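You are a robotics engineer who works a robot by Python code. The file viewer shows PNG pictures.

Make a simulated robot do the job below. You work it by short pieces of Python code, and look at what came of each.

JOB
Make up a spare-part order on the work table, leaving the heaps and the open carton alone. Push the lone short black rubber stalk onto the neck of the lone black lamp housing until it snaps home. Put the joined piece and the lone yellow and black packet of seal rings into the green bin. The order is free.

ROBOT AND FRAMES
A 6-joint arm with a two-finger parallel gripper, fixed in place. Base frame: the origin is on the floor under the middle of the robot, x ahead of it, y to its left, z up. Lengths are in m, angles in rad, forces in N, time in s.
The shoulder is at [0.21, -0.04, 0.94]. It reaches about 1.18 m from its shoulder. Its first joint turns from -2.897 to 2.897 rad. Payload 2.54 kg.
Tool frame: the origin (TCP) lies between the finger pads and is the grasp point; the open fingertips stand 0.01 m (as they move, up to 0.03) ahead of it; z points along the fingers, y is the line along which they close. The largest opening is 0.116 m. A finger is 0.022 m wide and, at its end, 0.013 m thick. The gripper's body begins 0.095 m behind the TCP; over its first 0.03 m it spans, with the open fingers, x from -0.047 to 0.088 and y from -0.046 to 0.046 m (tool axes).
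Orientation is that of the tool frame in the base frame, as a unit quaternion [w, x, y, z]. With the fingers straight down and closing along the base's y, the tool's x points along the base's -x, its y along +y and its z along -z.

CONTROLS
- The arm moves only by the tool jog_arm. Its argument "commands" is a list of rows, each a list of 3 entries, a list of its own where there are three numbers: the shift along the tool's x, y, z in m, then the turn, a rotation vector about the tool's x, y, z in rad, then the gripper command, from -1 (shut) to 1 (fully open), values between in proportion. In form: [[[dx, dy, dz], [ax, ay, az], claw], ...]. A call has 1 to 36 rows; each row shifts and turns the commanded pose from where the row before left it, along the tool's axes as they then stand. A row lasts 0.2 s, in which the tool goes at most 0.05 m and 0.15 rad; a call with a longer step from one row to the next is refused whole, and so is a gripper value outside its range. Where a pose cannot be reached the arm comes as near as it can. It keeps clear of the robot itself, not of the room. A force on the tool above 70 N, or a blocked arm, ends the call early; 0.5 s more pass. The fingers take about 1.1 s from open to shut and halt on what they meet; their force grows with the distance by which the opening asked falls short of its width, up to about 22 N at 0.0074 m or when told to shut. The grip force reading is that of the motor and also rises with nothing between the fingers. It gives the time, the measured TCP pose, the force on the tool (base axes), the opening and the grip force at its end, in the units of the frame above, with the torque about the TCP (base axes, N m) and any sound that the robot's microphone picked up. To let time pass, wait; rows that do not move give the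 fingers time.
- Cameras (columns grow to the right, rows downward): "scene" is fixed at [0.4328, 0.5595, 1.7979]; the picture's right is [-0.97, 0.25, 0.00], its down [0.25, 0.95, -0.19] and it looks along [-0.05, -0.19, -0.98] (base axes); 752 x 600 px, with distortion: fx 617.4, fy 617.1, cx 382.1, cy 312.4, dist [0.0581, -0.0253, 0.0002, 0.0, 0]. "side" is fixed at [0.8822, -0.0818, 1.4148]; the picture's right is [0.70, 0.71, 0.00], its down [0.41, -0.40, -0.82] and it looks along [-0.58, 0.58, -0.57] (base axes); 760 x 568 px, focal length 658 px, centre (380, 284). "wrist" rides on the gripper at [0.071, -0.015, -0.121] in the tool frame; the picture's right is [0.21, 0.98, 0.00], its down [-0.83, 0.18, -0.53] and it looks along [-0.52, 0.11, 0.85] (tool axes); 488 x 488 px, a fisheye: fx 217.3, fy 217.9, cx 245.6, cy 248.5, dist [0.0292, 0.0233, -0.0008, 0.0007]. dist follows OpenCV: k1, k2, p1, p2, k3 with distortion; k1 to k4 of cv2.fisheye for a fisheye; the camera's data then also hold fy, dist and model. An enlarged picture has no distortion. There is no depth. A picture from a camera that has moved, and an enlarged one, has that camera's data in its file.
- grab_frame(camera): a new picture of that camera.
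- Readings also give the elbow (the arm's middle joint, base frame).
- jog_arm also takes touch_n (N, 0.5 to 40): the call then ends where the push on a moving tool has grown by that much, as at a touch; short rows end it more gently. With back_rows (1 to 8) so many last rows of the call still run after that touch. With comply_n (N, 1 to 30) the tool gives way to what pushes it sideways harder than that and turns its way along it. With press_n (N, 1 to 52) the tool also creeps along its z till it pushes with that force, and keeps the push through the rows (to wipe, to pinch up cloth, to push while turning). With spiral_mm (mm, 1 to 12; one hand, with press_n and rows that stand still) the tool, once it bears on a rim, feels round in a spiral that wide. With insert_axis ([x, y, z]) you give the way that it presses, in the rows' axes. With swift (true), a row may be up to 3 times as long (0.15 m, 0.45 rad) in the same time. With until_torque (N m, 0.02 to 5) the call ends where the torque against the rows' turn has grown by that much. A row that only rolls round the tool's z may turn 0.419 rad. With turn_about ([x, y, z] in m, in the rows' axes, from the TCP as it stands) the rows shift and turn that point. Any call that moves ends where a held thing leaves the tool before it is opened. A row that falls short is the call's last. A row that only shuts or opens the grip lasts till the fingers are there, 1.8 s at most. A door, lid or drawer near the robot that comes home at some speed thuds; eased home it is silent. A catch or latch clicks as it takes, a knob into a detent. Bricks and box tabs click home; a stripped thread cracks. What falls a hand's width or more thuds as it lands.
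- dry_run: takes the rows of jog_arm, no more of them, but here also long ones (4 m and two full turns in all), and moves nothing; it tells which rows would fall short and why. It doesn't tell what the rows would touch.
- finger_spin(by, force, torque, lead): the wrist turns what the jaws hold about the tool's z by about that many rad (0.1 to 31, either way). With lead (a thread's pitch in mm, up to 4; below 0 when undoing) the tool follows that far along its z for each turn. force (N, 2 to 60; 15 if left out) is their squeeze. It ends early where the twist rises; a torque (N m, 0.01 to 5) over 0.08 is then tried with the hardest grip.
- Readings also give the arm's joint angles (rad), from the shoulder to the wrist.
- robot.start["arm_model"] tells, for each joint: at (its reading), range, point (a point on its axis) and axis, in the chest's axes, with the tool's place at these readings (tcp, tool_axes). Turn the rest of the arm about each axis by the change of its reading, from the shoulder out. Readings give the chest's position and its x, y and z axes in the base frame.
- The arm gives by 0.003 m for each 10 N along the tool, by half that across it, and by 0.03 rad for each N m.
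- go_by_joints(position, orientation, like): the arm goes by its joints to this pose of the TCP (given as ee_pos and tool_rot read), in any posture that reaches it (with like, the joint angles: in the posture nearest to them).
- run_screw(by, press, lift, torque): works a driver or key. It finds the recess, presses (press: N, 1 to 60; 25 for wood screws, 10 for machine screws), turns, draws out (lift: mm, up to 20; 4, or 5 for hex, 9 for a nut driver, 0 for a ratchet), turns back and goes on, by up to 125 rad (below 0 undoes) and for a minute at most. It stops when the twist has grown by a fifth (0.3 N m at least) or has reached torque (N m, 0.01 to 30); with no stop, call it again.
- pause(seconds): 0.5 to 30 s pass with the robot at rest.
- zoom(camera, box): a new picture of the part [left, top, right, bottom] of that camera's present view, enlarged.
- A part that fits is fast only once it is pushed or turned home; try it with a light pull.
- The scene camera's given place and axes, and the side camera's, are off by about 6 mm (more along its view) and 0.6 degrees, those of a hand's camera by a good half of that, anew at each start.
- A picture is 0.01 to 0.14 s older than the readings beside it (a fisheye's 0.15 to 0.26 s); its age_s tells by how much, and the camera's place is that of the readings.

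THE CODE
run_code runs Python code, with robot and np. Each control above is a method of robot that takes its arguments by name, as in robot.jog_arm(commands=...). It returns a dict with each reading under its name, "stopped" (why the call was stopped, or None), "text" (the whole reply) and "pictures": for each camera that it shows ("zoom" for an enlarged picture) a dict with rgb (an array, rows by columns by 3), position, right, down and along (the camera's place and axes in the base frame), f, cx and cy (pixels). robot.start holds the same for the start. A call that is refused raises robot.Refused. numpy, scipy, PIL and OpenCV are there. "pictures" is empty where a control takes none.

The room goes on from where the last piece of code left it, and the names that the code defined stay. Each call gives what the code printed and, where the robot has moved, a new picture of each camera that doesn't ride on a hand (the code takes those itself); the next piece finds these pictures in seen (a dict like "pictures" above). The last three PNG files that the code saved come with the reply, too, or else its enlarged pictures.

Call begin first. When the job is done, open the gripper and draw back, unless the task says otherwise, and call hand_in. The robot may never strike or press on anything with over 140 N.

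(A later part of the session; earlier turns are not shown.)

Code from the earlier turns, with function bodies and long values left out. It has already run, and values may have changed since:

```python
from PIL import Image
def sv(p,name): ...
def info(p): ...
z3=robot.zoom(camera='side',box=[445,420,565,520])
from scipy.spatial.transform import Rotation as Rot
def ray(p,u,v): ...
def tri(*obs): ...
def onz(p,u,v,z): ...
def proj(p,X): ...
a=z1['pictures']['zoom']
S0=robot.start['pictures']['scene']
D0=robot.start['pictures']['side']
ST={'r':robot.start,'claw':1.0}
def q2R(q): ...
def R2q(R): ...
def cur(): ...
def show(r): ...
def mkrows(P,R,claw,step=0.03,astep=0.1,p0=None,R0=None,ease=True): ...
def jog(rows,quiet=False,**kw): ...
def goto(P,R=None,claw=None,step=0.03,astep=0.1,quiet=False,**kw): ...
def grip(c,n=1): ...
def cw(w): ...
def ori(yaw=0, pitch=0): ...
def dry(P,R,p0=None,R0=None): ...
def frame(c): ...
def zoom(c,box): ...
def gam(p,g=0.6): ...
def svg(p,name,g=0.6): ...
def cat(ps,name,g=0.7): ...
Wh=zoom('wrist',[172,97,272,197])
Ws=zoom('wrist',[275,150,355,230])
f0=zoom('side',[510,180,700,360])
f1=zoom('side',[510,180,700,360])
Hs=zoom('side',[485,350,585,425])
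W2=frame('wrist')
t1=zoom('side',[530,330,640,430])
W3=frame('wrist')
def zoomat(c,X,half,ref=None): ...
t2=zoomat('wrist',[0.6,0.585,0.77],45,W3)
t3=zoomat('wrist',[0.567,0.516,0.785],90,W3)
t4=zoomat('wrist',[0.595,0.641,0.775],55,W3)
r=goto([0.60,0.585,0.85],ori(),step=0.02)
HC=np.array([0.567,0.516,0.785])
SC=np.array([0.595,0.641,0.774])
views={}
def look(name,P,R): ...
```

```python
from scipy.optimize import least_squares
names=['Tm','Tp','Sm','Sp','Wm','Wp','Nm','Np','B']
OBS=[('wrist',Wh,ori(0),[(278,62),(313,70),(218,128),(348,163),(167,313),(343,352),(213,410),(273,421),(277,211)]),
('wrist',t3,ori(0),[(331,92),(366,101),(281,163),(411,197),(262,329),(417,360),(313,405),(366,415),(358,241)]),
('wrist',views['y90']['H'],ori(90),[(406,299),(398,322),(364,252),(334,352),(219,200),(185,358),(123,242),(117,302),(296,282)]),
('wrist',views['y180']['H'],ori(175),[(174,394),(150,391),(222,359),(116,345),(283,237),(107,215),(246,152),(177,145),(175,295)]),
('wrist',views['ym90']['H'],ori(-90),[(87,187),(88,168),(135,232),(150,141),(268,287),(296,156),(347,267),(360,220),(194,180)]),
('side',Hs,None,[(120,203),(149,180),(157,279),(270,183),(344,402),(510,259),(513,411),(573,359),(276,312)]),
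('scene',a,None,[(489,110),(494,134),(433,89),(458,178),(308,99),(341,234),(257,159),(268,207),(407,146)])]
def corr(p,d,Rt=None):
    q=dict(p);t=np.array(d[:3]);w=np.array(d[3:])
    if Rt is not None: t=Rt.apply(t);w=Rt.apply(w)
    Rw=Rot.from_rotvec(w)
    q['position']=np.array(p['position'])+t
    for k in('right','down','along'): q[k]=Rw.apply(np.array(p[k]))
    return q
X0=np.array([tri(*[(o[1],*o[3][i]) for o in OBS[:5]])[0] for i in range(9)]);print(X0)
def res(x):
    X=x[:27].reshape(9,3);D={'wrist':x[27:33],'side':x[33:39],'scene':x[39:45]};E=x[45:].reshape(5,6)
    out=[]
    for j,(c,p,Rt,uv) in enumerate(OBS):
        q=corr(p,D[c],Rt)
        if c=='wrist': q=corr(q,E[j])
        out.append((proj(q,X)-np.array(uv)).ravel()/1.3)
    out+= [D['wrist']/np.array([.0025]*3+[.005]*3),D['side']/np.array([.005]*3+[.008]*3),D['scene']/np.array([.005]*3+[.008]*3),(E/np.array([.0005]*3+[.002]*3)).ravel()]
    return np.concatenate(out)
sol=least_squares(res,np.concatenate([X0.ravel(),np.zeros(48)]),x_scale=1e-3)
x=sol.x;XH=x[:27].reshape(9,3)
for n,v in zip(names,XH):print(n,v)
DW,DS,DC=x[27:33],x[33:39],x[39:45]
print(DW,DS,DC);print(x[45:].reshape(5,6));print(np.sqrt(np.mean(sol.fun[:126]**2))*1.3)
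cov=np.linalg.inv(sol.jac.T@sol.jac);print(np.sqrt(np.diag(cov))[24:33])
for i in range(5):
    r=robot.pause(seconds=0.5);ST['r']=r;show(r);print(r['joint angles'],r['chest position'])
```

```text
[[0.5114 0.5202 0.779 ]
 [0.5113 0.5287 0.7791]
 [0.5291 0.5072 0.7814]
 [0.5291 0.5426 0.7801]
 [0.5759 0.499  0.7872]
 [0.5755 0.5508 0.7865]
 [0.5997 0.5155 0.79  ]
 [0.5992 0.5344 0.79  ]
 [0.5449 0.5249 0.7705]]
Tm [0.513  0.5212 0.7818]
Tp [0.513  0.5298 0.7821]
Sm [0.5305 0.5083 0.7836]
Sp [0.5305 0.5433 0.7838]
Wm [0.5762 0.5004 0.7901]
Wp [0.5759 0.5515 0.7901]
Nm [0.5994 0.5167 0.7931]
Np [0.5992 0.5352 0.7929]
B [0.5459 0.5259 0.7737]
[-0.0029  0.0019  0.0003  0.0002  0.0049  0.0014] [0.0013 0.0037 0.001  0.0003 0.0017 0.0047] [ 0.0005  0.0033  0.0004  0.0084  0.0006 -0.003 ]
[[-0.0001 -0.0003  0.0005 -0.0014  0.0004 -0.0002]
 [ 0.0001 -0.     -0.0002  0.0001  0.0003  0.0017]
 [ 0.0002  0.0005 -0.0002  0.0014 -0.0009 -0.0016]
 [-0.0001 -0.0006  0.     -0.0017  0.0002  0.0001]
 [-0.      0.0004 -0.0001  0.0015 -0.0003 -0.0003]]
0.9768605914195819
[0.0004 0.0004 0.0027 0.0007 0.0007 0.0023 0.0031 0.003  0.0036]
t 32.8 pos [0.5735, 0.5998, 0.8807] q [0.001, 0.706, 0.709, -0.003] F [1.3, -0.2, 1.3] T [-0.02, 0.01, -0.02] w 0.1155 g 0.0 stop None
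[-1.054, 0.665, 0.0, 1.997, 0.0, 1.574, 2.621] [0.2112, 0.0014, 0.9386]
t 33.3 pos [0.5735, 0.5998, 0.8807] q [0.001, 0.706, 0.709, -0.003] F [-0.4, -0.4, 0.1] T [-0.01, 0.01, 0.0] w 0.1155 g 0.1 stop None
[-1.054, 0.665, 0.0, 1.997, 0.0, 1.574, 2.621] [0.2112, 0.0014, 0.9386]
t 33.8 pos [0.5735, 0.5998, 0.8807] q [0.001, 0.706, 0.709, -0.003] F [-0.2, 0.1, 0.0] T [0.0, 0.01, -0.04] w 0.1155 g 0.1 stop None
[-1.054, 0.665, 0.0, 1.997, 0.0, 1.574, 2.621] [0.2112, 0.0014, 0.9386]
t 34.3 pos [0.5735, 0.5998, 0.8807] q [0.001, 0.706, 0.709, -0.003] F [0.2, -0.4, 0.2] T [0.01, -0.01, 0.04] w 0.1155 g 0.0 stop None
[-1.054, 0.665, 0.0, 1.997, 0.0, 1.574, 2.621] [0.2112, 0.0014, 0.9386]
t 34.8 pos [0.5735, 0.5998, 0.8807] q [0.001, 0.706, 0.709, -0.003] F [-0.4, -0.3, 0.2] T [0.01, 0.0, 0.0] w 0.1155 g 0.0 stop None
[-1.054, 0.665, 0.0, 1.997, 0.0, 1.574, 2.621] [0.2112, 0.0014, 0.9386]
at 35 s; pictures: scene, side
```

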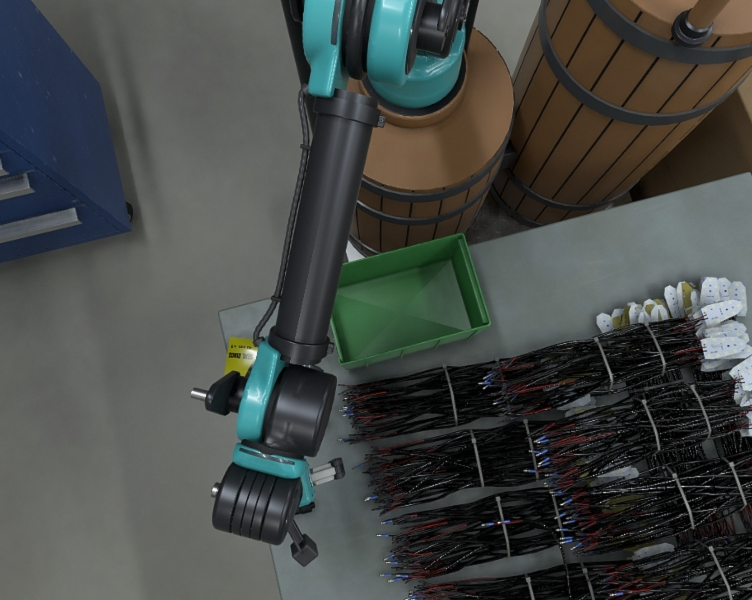

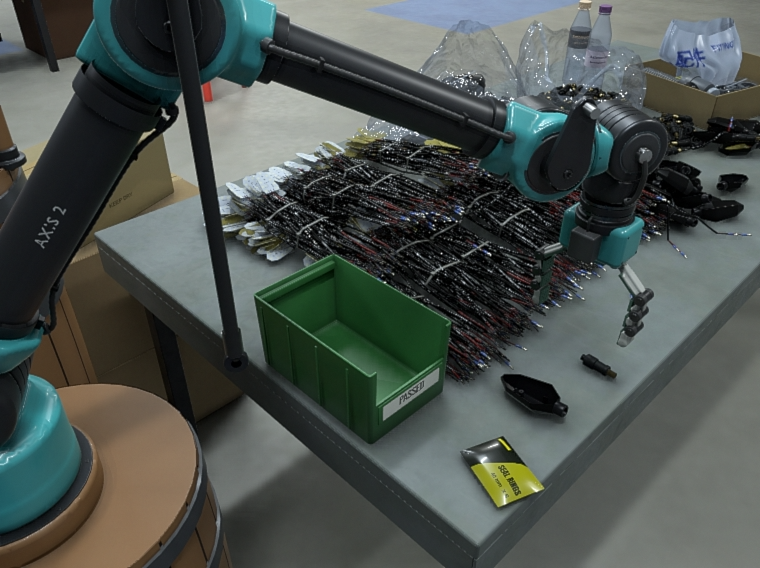

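```python
# keep own account of the commanded pose; readings bear ~0.5 mm noise
CMD={'p':np.array([0.575,0.60,0.88]),'R':ori(-90)}
ERR=[]
def apply_rows(rows):
    for d,w,c in rows:
        CMD['p']=CMD['p']+CMD['R'].apply(d);CMD['R']=CMD['R']*Rot.from_rotvec(w)
def jog(rows,quiet=False,**kw):
    r=robot.jog_arm(commands=rows,**kw);ST['r']=r;ST['claw']=rows[-1][2]
    if r['stopped'] or 'press_n' in kw or 'comply_n' in kw:
        CMD['p'],CMD['R']=cur();ERR.clear()
    else:
        apply_rows(rows)
        p,R=cur();ERR.append(np.r_[p-CMD['p'],(R*CMD['R'].inv()).as_rotvec()])
    if not quiet: show(r)
    return r
def resync():
    if ERR:
        e=np.mean(ERR,0);print('resync',len(ERR),e)
        CMD['p']=CMD['p']+e[:3];CMD['R']=Rot.from_rotvec(e[3:])*CMD['R'];ERR.clear()
def goto(P,R=None,claw=None,step=0.03,astep=0.1,quiet=False,**kw):
    if R is None: R=CMD['R']
    if claw is None: claw=ST['claw']
    rows=mkrows(P,R,claw,step,astep,CMD['p'],CMD['R'])
    for i in range(0,len(rows),36):
        r=jog(rows[i:i+36],quiet=True,**kw)
        if r['stopped']: break
    if not quiet: show(r)
    return r
def cW(p): return corr(p,DW,CMD['R'])
def cS(p): return corr(p,DS)
def cC(p): return corr(p,DC)
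pk=z3['pictures']['zoom']
goto([0.59,0.52,0.93],ori(-40),astep=0.14)
goto([0.60,0.43,0.93],ori(-20),astep=0.14)
goto([0.608,0.398,0.90],ori(-20),astep=0.14)
print(np.array(ERR))
W=frame('wrist');Pw=zoomat('wrist',[0.608,0.398,0.775],60,W)
cat([Pw,W],'a.png')
```

```text
t 37.0 pos [0.5878, 0.5176, 0.9302] q [-0.001, 0.343, 0.939, -0.001] F [0.4, 0.2, 0.3] T [0.01, 0.0, -0.01] w 0.1155 g 0.1 stop None
t 38.8 pos [0.5991, 0.4289, 0.9314] q [0.0, 0.174, 0.985, -0.002] F [-0.7, -0.5, 0.8] T [0.03, -0.02, 0.01] w 0.1155 g 0.1 stop None
t 40.0 pos [0.6066, 0.3972, 0.8992] q [0.0, 0.174, 0.985, -0.001] F [0.1, -0.2, 0.4] T [-0.04, 0.04, 0.01] w 0.1155 g 0.0 stop None
[[-0.0022 -0.0024  0.0002 -0.0012  0.0026 -0.0023]
 [-0.0009 -0.0011  0.0014 -0.0039  0.0007 -0.0006]
 [-0.0014 -0.0008 -0.0008 -0.002   0.0003 -0.0006]]
at 40 s; pictures: scene, side, a.png
```

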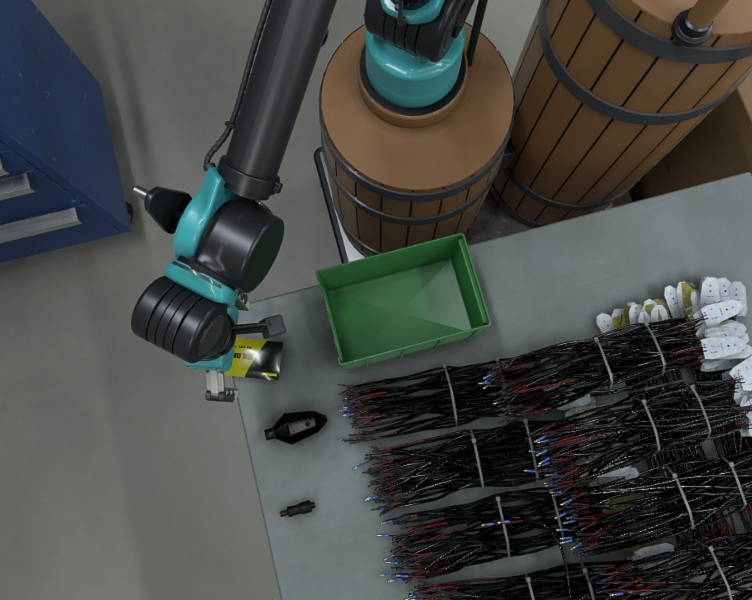

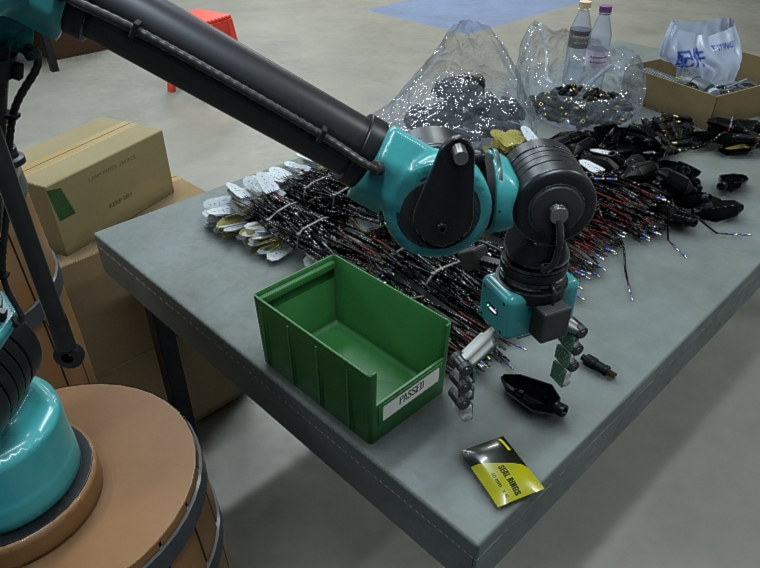

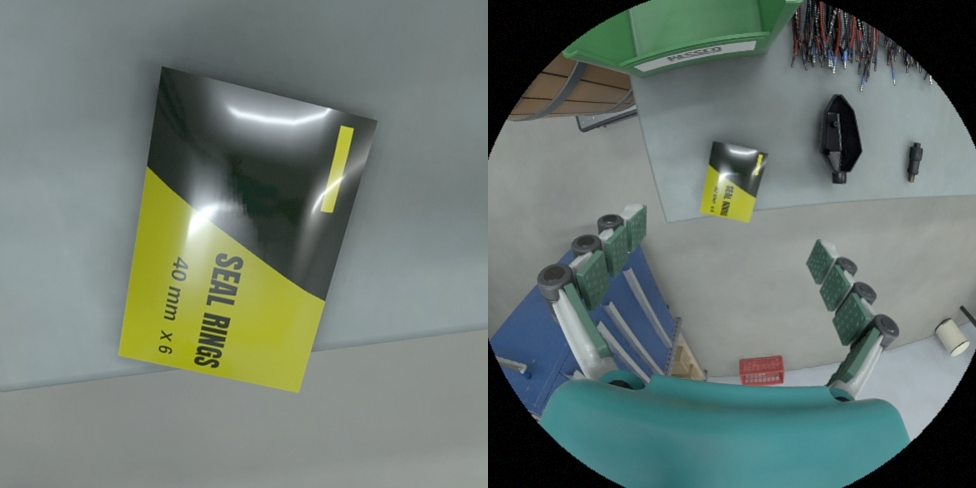

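```python
resync()
PK=[]
for uw,us in [((162,66),(123,180)),((378,121),(370,90)),((299,392),(603,389)),((118,355),(342,494))]:
    X,e=tri((cW(Pw),*uw),(cS(pk),*us));PK.append(X);print(X,e)
PK=np.array(PK);pc=PK.mean(0);d=(PK[2]+PK[3]-PK[0]-PK[1])/2
print(pc,np.degrees(np.arctan2(d[1],d[0])),np.linalg.norm(d),np.linalg.norm(PK[1]-PK[0]))
print('yellow bar',tri((cW(Pw),340,125),(cS(pk),341,110)),tri((cW(Pw),321,211),(cS(pk),400,171)))
print('R letter',tri((cW(Pw),228,260),(cS(pk),357,266)))
s0,d0=cC(S0),cS(D0)
print('table corner',tri((s0,219,311),(d0,478,548)))
print('bin',tri((s0,318,272),(d0,376,374)),tri((s0,342,366),(d0,451,321)),tri((s0,463,234),(d0,255,294)),tri((s0,490,324),(d0,335,255)))
# finger pad corner in tool frame at full opening
Vy=views['y180'];p=corr(Vy['H'],DW,ori(175));o,dd=ray(p,431,342);P_,R_=Vy['pose']
o=R_.inv().apply(o-P_);dd=R_.inv().apply(dd);print('pad corner open',o+dd*(0.011-o[0])/dd[0],o+dd*(0.05775-o[1])/dd[1])
p=corr(t2,DW,ori(0));P_,R_=np.array([0.6008,0.5847,0.7897]),q2R([0.003,0,1,0.001])
for u,v in [(942-760,148),(1090-760,180)]:
    o,dd=ray(p,u,v);o=R_.inv().apply(o-P_);dd=R_.inv().apply(dd);print('pad corner 20mm',o+dd*(0.011-o[0])/dd[0])
```

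```text
resync 3 [-0.0015 -0.0014  0.0003 -0.0024  0.0012 -0.0012]
[0.5529 0.3839 0.7704] [0.001, 0.001]
[0.5754 0.4441 0.7702] [0.001, 0.001]
[0.6594 0.4128 0.7695] [0.0009, 0.0009]
[0.637  0.3526 0.7701] [0.001, 0.001]
[0.6062 0.3984 0.77  ] -20.4603141455004 0.08966979970476371 0.06421552868235512
yellow bar (array([0.575 , 0.433 , 0.7719]), [0.0013, 0.0013]) (array([0.5971, 0.425 , 0.7762]), [0.0009, 0.0009])
R letter (array([0.6074, 0.3952, 0.7787]), [0.0011, 0.0011])
table corner (array([0.6495, 0.3022, 0.7575]), [0.0004, 0.0004])
bin (array([0.4679, 0.3169, 0.89  ]), [0.0036, 0.0036]) (array([0.4648, 0.4614, 0.8869]), [0.0004, 0.0004]) (array([0.2364, 0.3132, 0.8881]), [0.0007, 0.0007]) (array([0.2369, 0.4582, 0.8878]), [0.0011, 0.0011])
pad corner open [0.011  0.057  0.0068] [0.0104 0.0577 0.0081]
pad corner 20mm [ 0.011  -0.0092  0.0212]
pad corner 20mm [0.011  0.0108 0.0207]
at 40 s; pictures: none, as the robot has not moved
```

```python
Rp=ori(-20.4)
goto([0.6055,0.3985,0.83],Rp,claw=cw(0.088))
goto([0.6055,0.3985,0.7875],Rp,step=0.005,touch_n=5)
grip(cw(0.068))
grip(cw(0.056))
r=grip(cw(0.056),2)
W=frame('wrist');A=zoomat('wrist',[0.606,0.398,0.775],100,W);B=zoomat('side',[0.606,0.398,0.785],70)
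cat([A,B],'a.png')
```

```text
t 41.4 pos [0.6058, 0.3988, 0.8292] q [0.0, 0.174, 0.985, -0.002] F [0.1, 0.3, -0.1] T [-0.03, -0.02, -0.02] w 0.0886 g 0.0 stop None
t 43.9 pos [0.6065, 0.3986, 0.7883] q [0.0, 0.174, 0.985, -0.002] F [0.6, 0.3, 1.4] T [-0.02, 0.01, 0.0] w 0.0886 g 0.2 stop None
t 44.7 pos [0.6053, 0.3984, 0.7883] q [0.0, 0.174, 0.985, -0.003] F [-0.7, -0.4, -0.3] T [-0.01, 0.0, -0.02] w 0.0678 g 0.2 stop None
t 45.5 pos [0.6057, 0.3984, 0.7884] q [-0.001, 0.174, 0.985, -0.001] F [0.1, 0.1, 2.3] T [0.06, -0.03, -0.01] w 0.0569 g 0.8 stop None
t 46.0 pos [0.6057, 0.3984, 0.7884] q [-0.001, 0.174, 0.985, -0.002] F [-0.2, -0.1, 2.5] T [0.1, -0.04, -0.03] w 0.0569 g 1.0 stop None
at 46 s; pictures: scene, side, a.png
```

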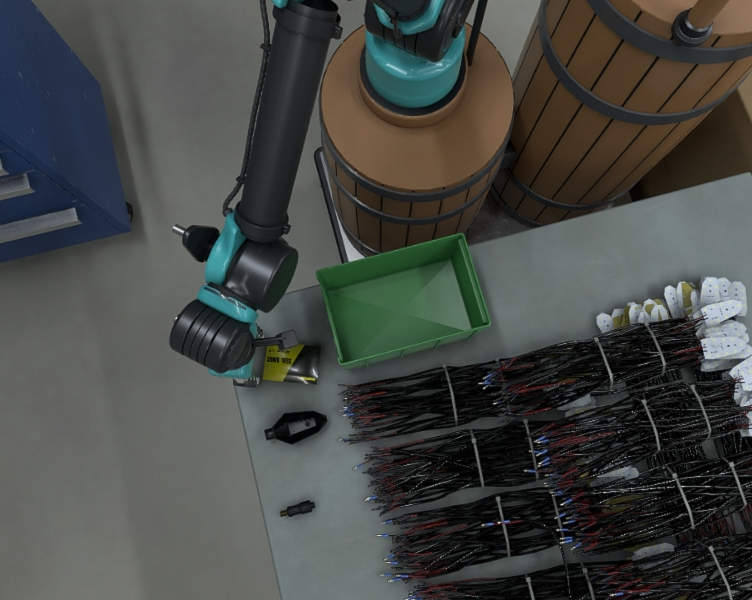

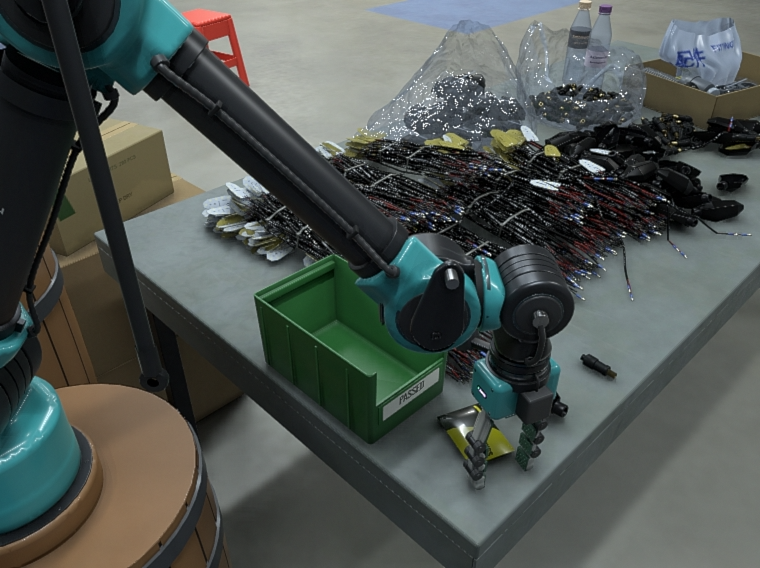

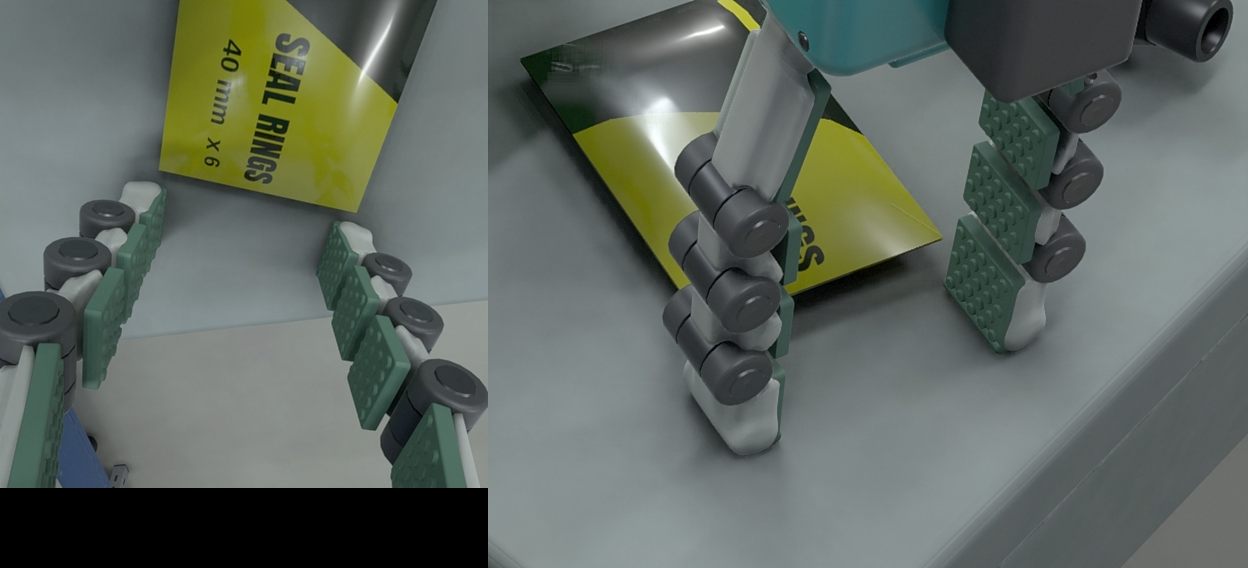

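```python
goto([0.6055,0.3985,0.86],Rp)
goto([0.60,0.42,0.92],Rp,claw=1)
W=frame('wrist');Pw2=zoomat('wrist',[0.55,0.42,0.775],60,W);Pw2c=cW(Pw2)
goto([0.59,0.43,0.92],ori(70),astep=0.14)
goto([0.565,0.42,0.90],ori(160),astep=0.14)
W=frame('wrist');Pw3=zoomat('wrist',[0.55,0.42,0.775],60,W);Pw3c=cW(Pw3)
cat([Pw2,Pw3,W],'a.png')
```

```text
t 47.3 pos [0.6053, 0.3985, 0.8621] q [-0.001, 0.174, 0.985, -0.003] F [0.2, 0.5, -0.2] T [0.03, 0.01, 0.03] w 0.0562 g 0.1 stop None
t 48.7 pos [0.6, 0.4204, 0.9211] q [-0.001, 0.174, 0.985, -0.003] F [0.1, -0.2, -0.7] T [0.01, -0.02, -0.04] w 0.1156 g 0.1 stop None
t 51.7 pos [0.5894, 0.4307, 0.9201] q [-0.001, -0.574, 0.819, -0.002] F [0.0, 0.4, -0.1] T [0.0, -0.01, -0.03] w 0.1156 g 0.1 stop None
t 54.9 pos [0.5644, 0.4201, 0.9017] q [0.004, 0.985, -0.172, 0.0] F [0.1, -0.6, -0.5] T [0.02, 0.01, 0.04] w 0.1156 g 0.0 stop None
at 55 s; pictures: scene, side, a.png
```

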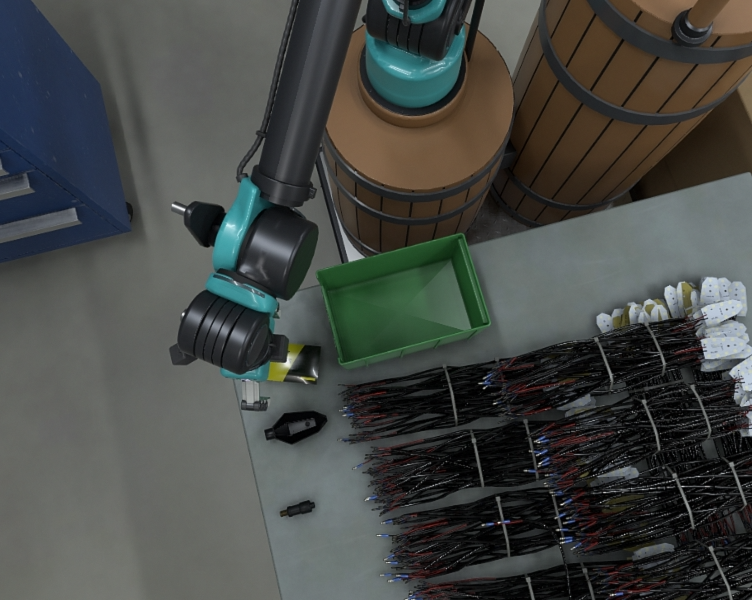

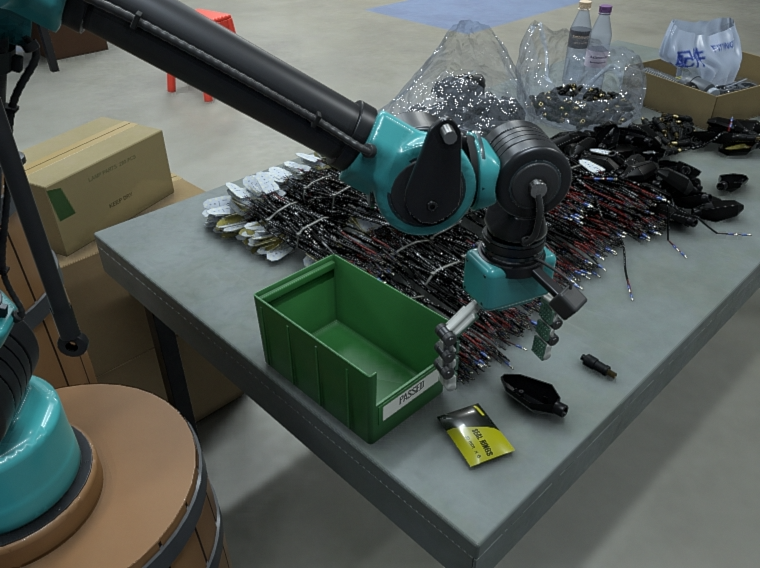

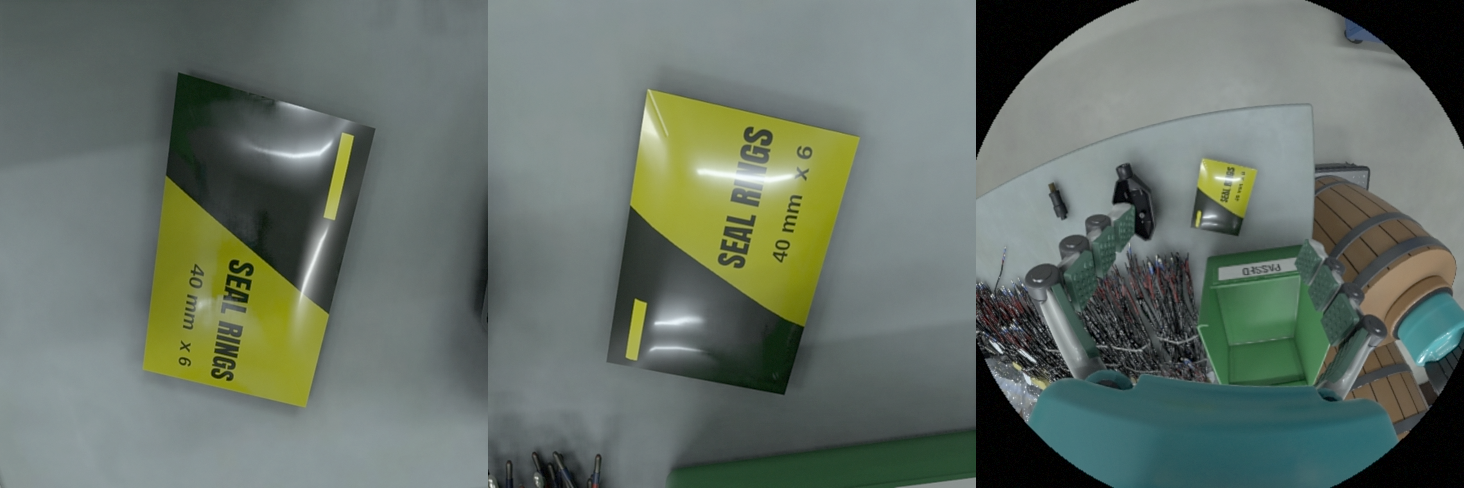

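```python
resync()
PK=[]
for u1,u2 in [((178,72),(785-488,395)),((376,128),(607-488,362)),((306,407),(648-488,89)),((142,370),(861-488,137))]:
    X,e=tri((Pw2c,*u1),(Pw3c,*u2));PK.append(X);print(X,e)
PK=np.array(PK);pc=PK.mean(0);d=(PK[2]+PK[3]-PK[0]-PK[1])/2
yaw=np.degrees(np.arctan2(d[1],d[0]));print(pc,yaw,np.linalg.norm(d),np.linalg.norm(PK[1]-PK[0]))
Rp=ori(180+yaw)
goto([pc[0],pc[1],0.84],Rp,claw=cw(0.080))
goto([pc[0],pc[1],0.7895],Rp,step=0.005,touch_n=5)
ims=[]
for w in (0.072,0.0665):
    grip(cw(w));
    W=frame('wrist');ims.append(zoomat('wrist',[pc[0],pc[1],0.775],90,W))
B=zoomat('side',[pc[0],pc[1],0.78],55)
cat(ims,'a.png');svg(B,'b.png')
```

```text
resync 9 [ 0.      0.0001  0.0008 -0.0047  0.0016  0.0054]
[0.4901 0.4064 0.7626] [0.0008, 0.0008]
[0.5136 0.4684 0.7654] [0.0011, 0.0011]
[0.6003 0.4367 0.7667] [0.0002, 0.0002]
[0.5779 0.3745 0.7647] [0.0001, 0.0001]
[0.5454 0.4215 0.7648] -20.017305103246557 0.09284529642844876 0.06635933904962715
t 56.3 pos [0.547, 0.4221, 0.8405] q [-0.001, 0.984, -0.176, 0.001] F [-0.7, -0.3, -0.2] T [-0.01, 0.02, 0.0] w 0.0798 g 0.0 stop None
t 59.4 pos [0.5458, 0.4229, 0.7883] q [0.0, 0.984, -0.176, 0.001] F [-0.3, 0.2, 0.1] T [-0.02, 0.0, -0.01] w 0.0798 g 0.1 stop None
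t 60.1 pos [0.5454, 0.4229, 0.7883] q [0.0, 0.984, -0.176, 0.001] F [0.1, -0.4, 0.1] T [-0.03, 0.0, 0.0] w 0.0715 g 0.1 stop None
t 61.2 pos [0.5454, 0.4226, 0.7887] q [-0.003, 0.984, -0.177, 0.001] F [-0.5, 0.0, -0.1] T [0.02, 0.0, -0.01] w 0.0668 g 0.2 stop None
at 61 s; pictures: scene, side, a.png, b.png
```

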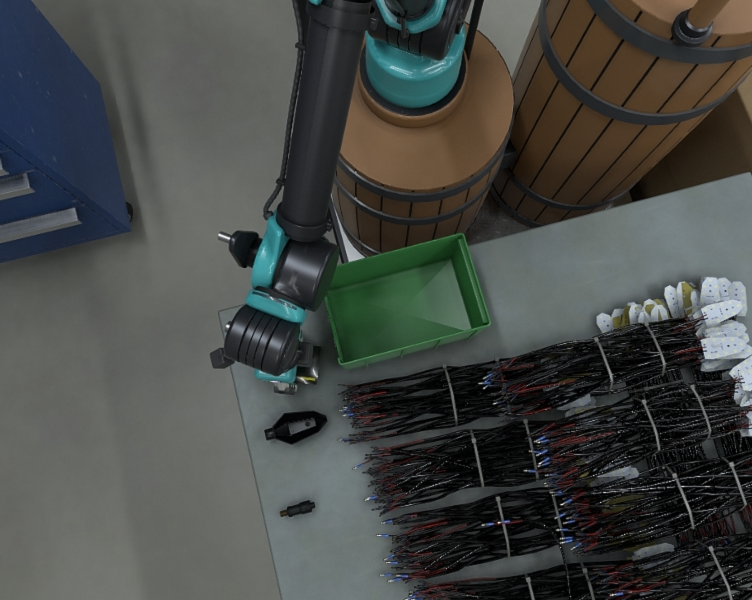

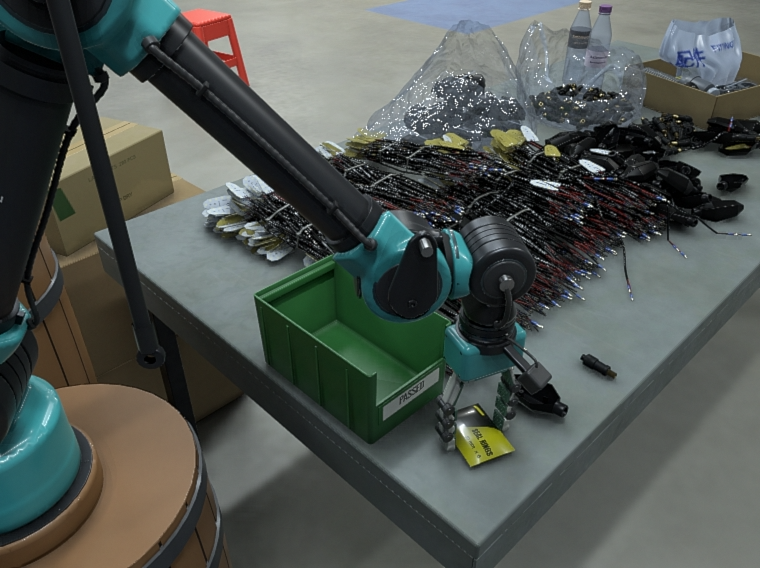

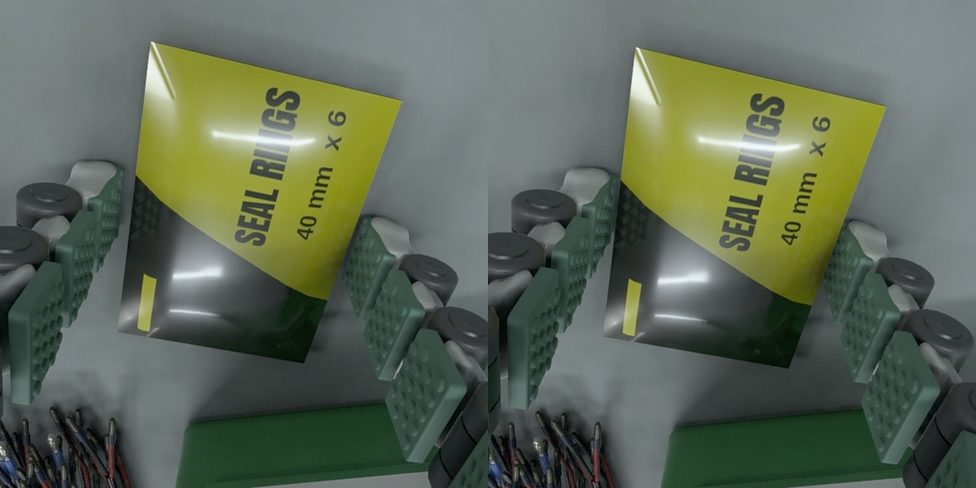

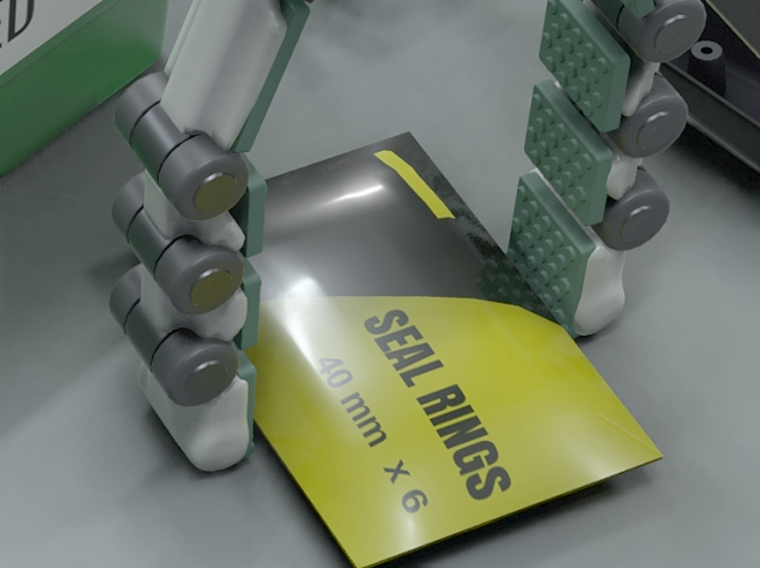

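```python
ims=[]
for w in (0.063,):
    grip(cw(w));r=robot.pause(seconds=0.5);show(r)
    W=frame('wrist');ims.append(zoomat('wrist',[pc[0],pc[1],0.775],90,W))
B=zoomat('side',[pc[0],pc[1],0.78],55)
cat(ims+[B],'a.png')
```

```text
t 62.1 pos [0.5457, 0.4222, 0.7889] q [-0.002, 0.984, -0.177, 0.001] F [-0.4, -0.6, -0.1] T [0.02, 0.03, -0.01] w 0.0641 g 1.6 stop None
t 62.6 pos [0.5457, 0.4222, 0.7889] q [-0.002, 0.984, -0.177, 0.001] F [-0.8, 0.0, 0.0] T [-0.04, 0.02, 0.02] w 0.0641 g 2.1 stop None
at 63 s; pictures: scene, side, a.png
```

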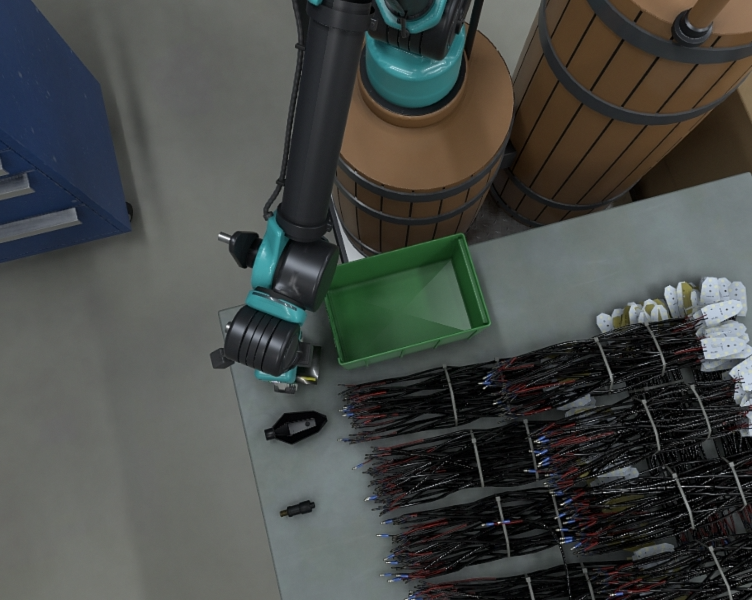

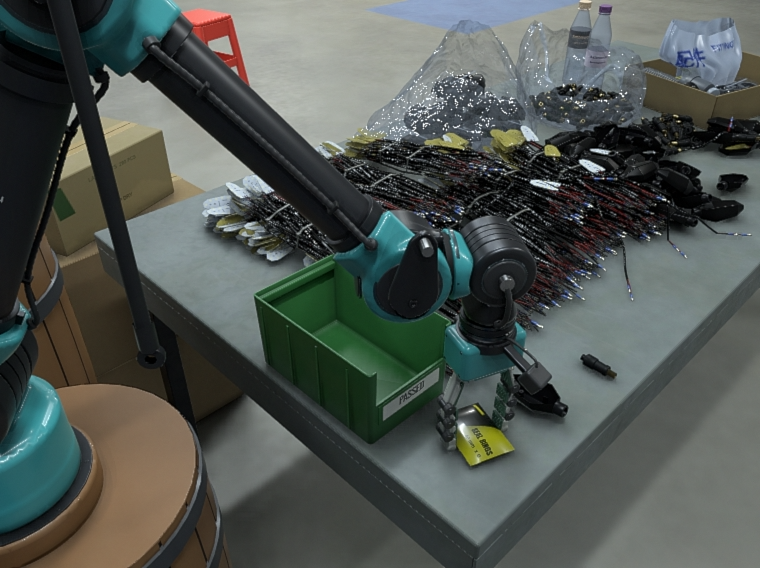

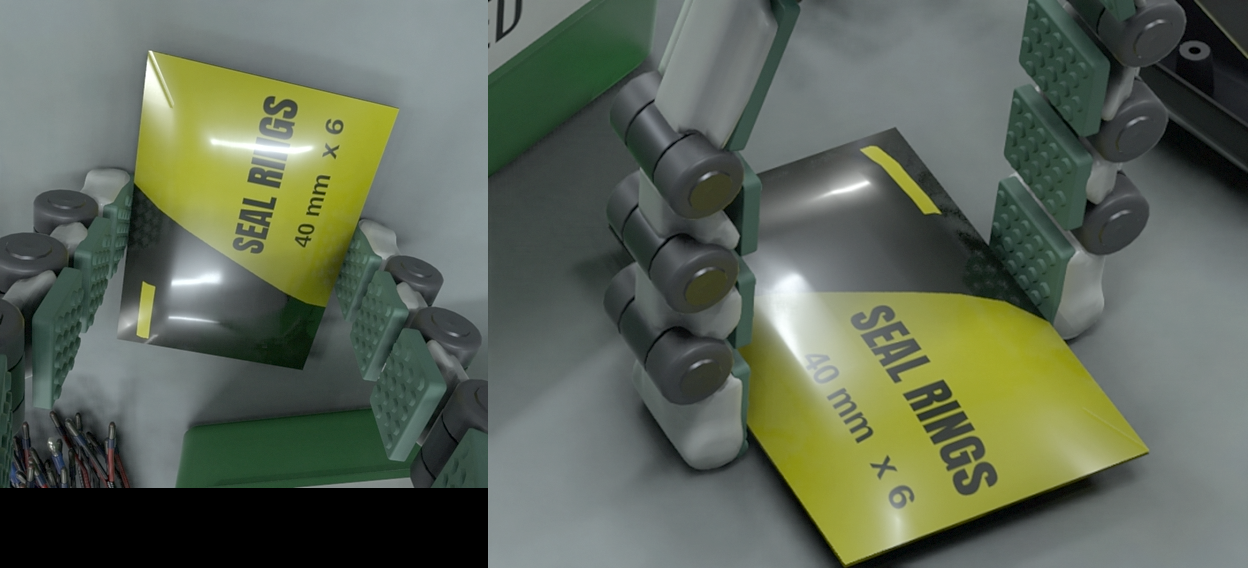

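```python
goto([pc[0],pc[1],0.815],Rp,step=0.005)
r=robot.pause(seconds=1.5);show(r)
W=frame('wrist');A=zoomat('wrist',[pc[0],pc[1],0.80],90,W)
B=zoomat('side',[pc[0],pc[1],0.795],55)
cat([A,B],'a.png')
```

```text
t 64.5 pos [0.5451, 0.4211, 0.813] q [-0.002, 0.984, -0.177, 0.001] F [0.2, 1.5, 0.0] T [0.02, -0.02, 0.0] w 0.0641 g 1.6 stop None
t 66.0 pos [0.5467, 0.4211, 0.8142] q [-0.002, 0.984, -0.177, 0.001] F [0.1, 0.7, -1.1] T [0.01, 0.0, -0.02] w 0.0641 g 2.2 stop None
at 66 s; pictures: scene, side, a.png
```

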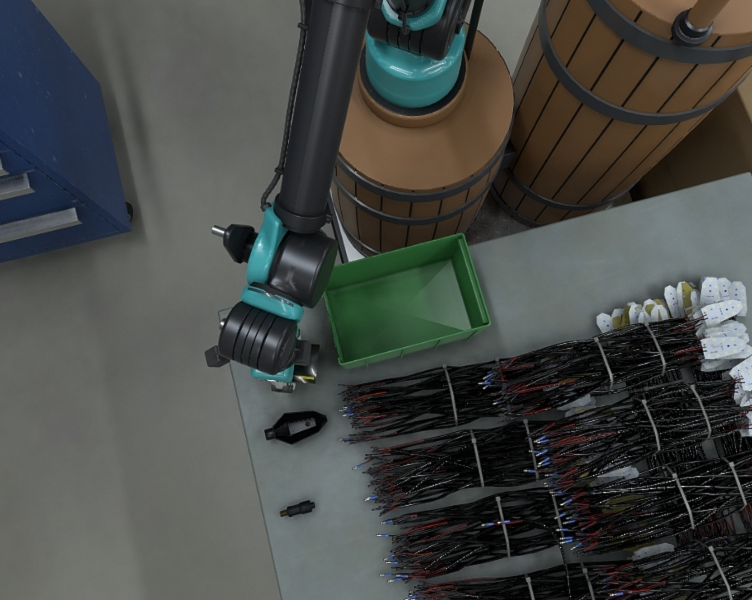

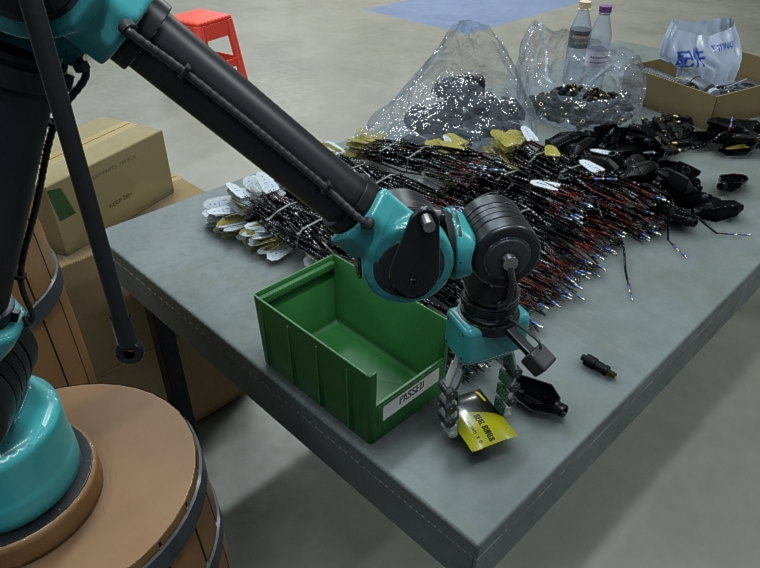

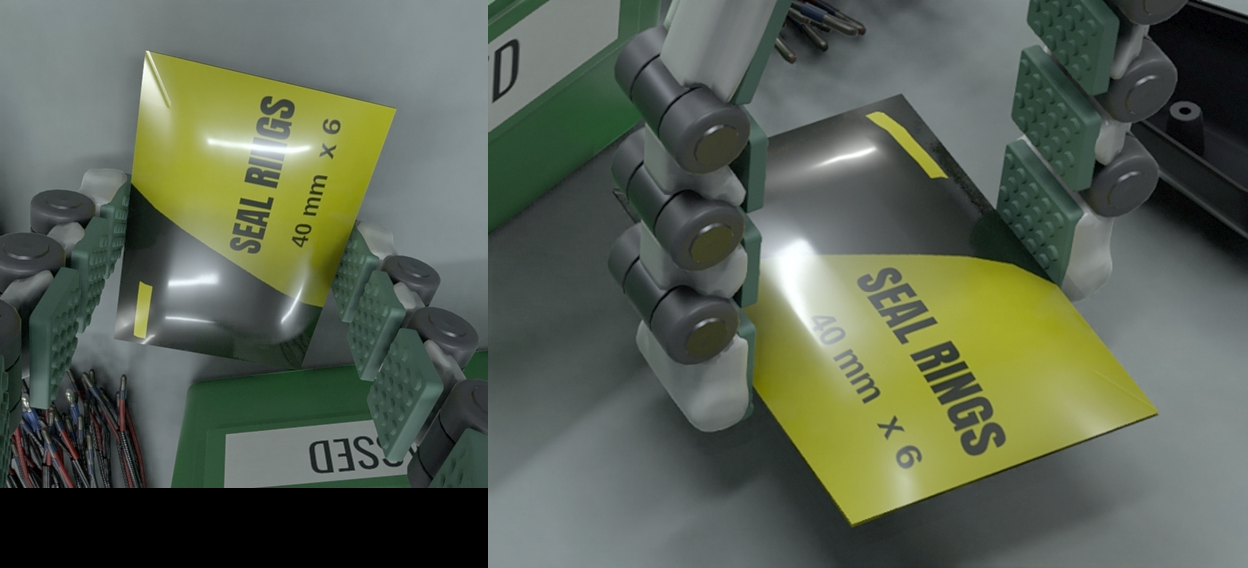

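```python
def dry(P,R,p0=None,R0=None):
    rows=mkrows(P,R,ST['claw'],0.2,0.4,CMD['p'] if p0 is None else p0,CMD['R'] if R0 is None else R0,ease=False)
    return robot.dry_run(commands=rows)['text']
print(dry([0.31,0.3875,0.79],ori(180)))
r=goto([0.545,0.41,0.935],Rp,step=0.012)
if not r['stopped']: r=goto([0.33,0.3875,0.935],ori(180),step=0.015)
W=frame('wrist');A=zoomat('wrist',[0.33,0.3875,0.82],130,W);Ac=cW(A)
B=zoomat('side',[0.35,0.3875,0.87],130)
cat([A,B],'a.png')
```

```text
every row is in reach
t 68.8 pos [0.5443, 0.4108, 0.9337] q [-0.002, 0.984, -0.177, 0.001] F [-0.4, 0.3, -0.8] T [0.01, 0.0, 0.03] w 0.0641 g 1.8 stop None
t 73.2 pos [0.331, 0.3898, 0.9327] q [0.001, 1.0, -0.002, 0.001] F [-0.7, 0.2, -0.1] T [0.0, -0.04, -0.02] w 0.0641 g 2.2 stop None
at 73 s; pictures: scene, side, a.png
```

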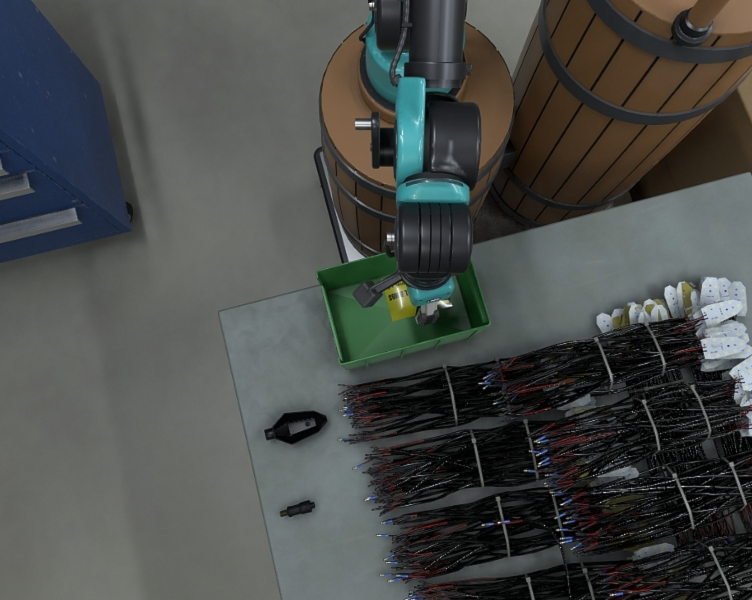

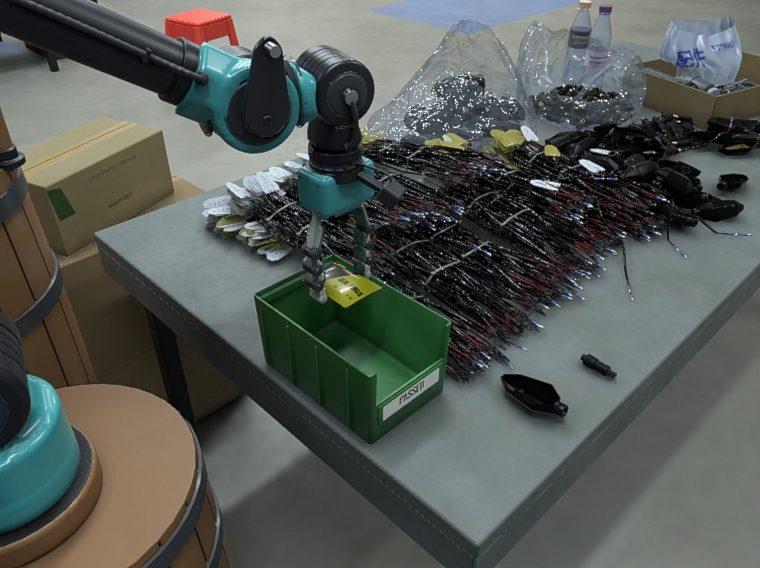

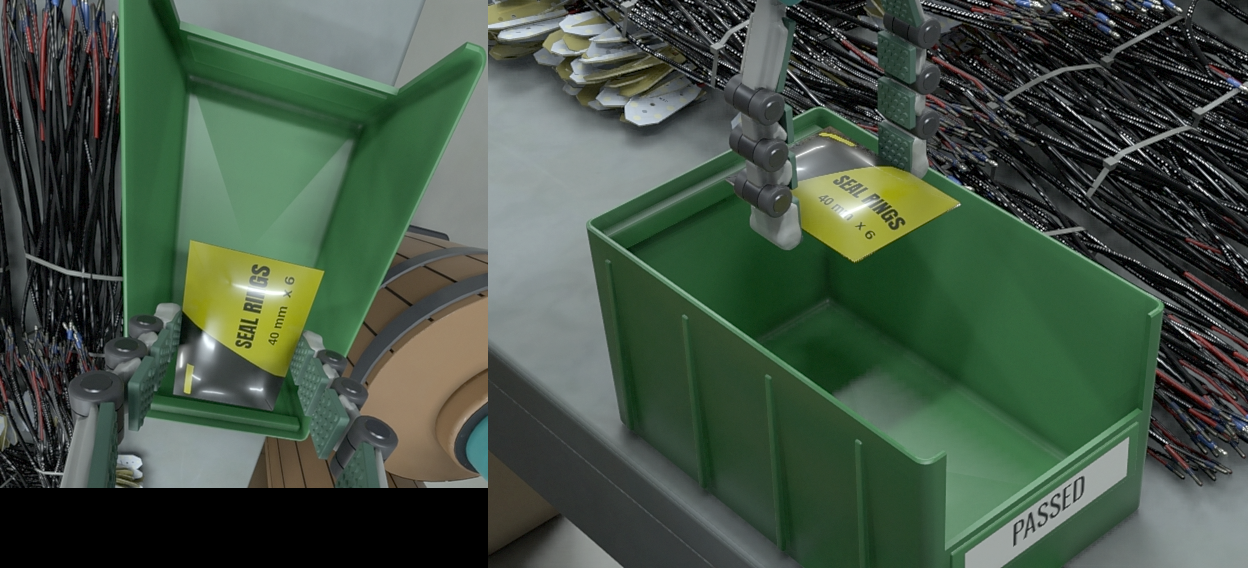

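```python
print('floor',onz(Ac,190,84,0.765),onz(Ac,359,128,0.765))
Bc=cS(B)
print('rim',onz(Bc,590-488,224,0.888),onz(Bc,822-488,108,0.888),onz(Bc,1160-488,303,0.888),onz(Bc,935-488,462,0.888),'floor far',onz(Bc,830-488,300,0.765))
resync()
goto([0.312,0.3875,0.935],ori(180),step=0.015)
r=goto([0.312,0.3875,0.82],ori(180),step=0.005,touch_n=4)
if not r['stopped']: r=goto([0.312,0.3875,0.7935],ori(180),step=0.003,touch_n=3)
W=frame('wrist');A=zoomat('wrist',[0.312,0.3875,0.78],130,W)
B=zoomat('side',[0.33,0.3875,0.87],130)
cat([A,B],'a.png')
```

```text
floor [0.4582 0.4528 0.765 ] [0.4609 0.3179 0.765 ]
rim [0.2377 0.3128 0.888 ] [0.2371 0.4581 0.888 ] [0.465  0.4583 0.888 ] [0.4692 0.3154 0.888 ] floor far [0.2386 0.456  0.765 ]
resync 8 [ 0.0003  0.001  -0.0011  0.0019 -0.0024 -0.0055]
t 74.5 pos [0.312, 0.3876, 0.9346] q [0.001, 1.0, 0.002, 0.001] F [0.7, 0.3, 0.9] T [-0.02, -0.05, -0.01] w 0.0641 g 2.0 stop None
t 80.0 pos [0.3119, 0.3877, 0.8192] q [0.001, 1.0, 0.002, 0.001] F [0.2, 0.1, -0.3] T [0.01, -0.03, 0.0] w 0.0641 g 1.7 stop None
t 82.6 pos [0.3106, 0.3886, 0.7934] q [0.001, 1.0, 0.002, 0.001] F [0.2, 0.3, 0.1] T [0.0, 0.03, 0.0] w 0.0641 g 1.8 stop None
at 83 s; pictures: scene, side, a.png
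```

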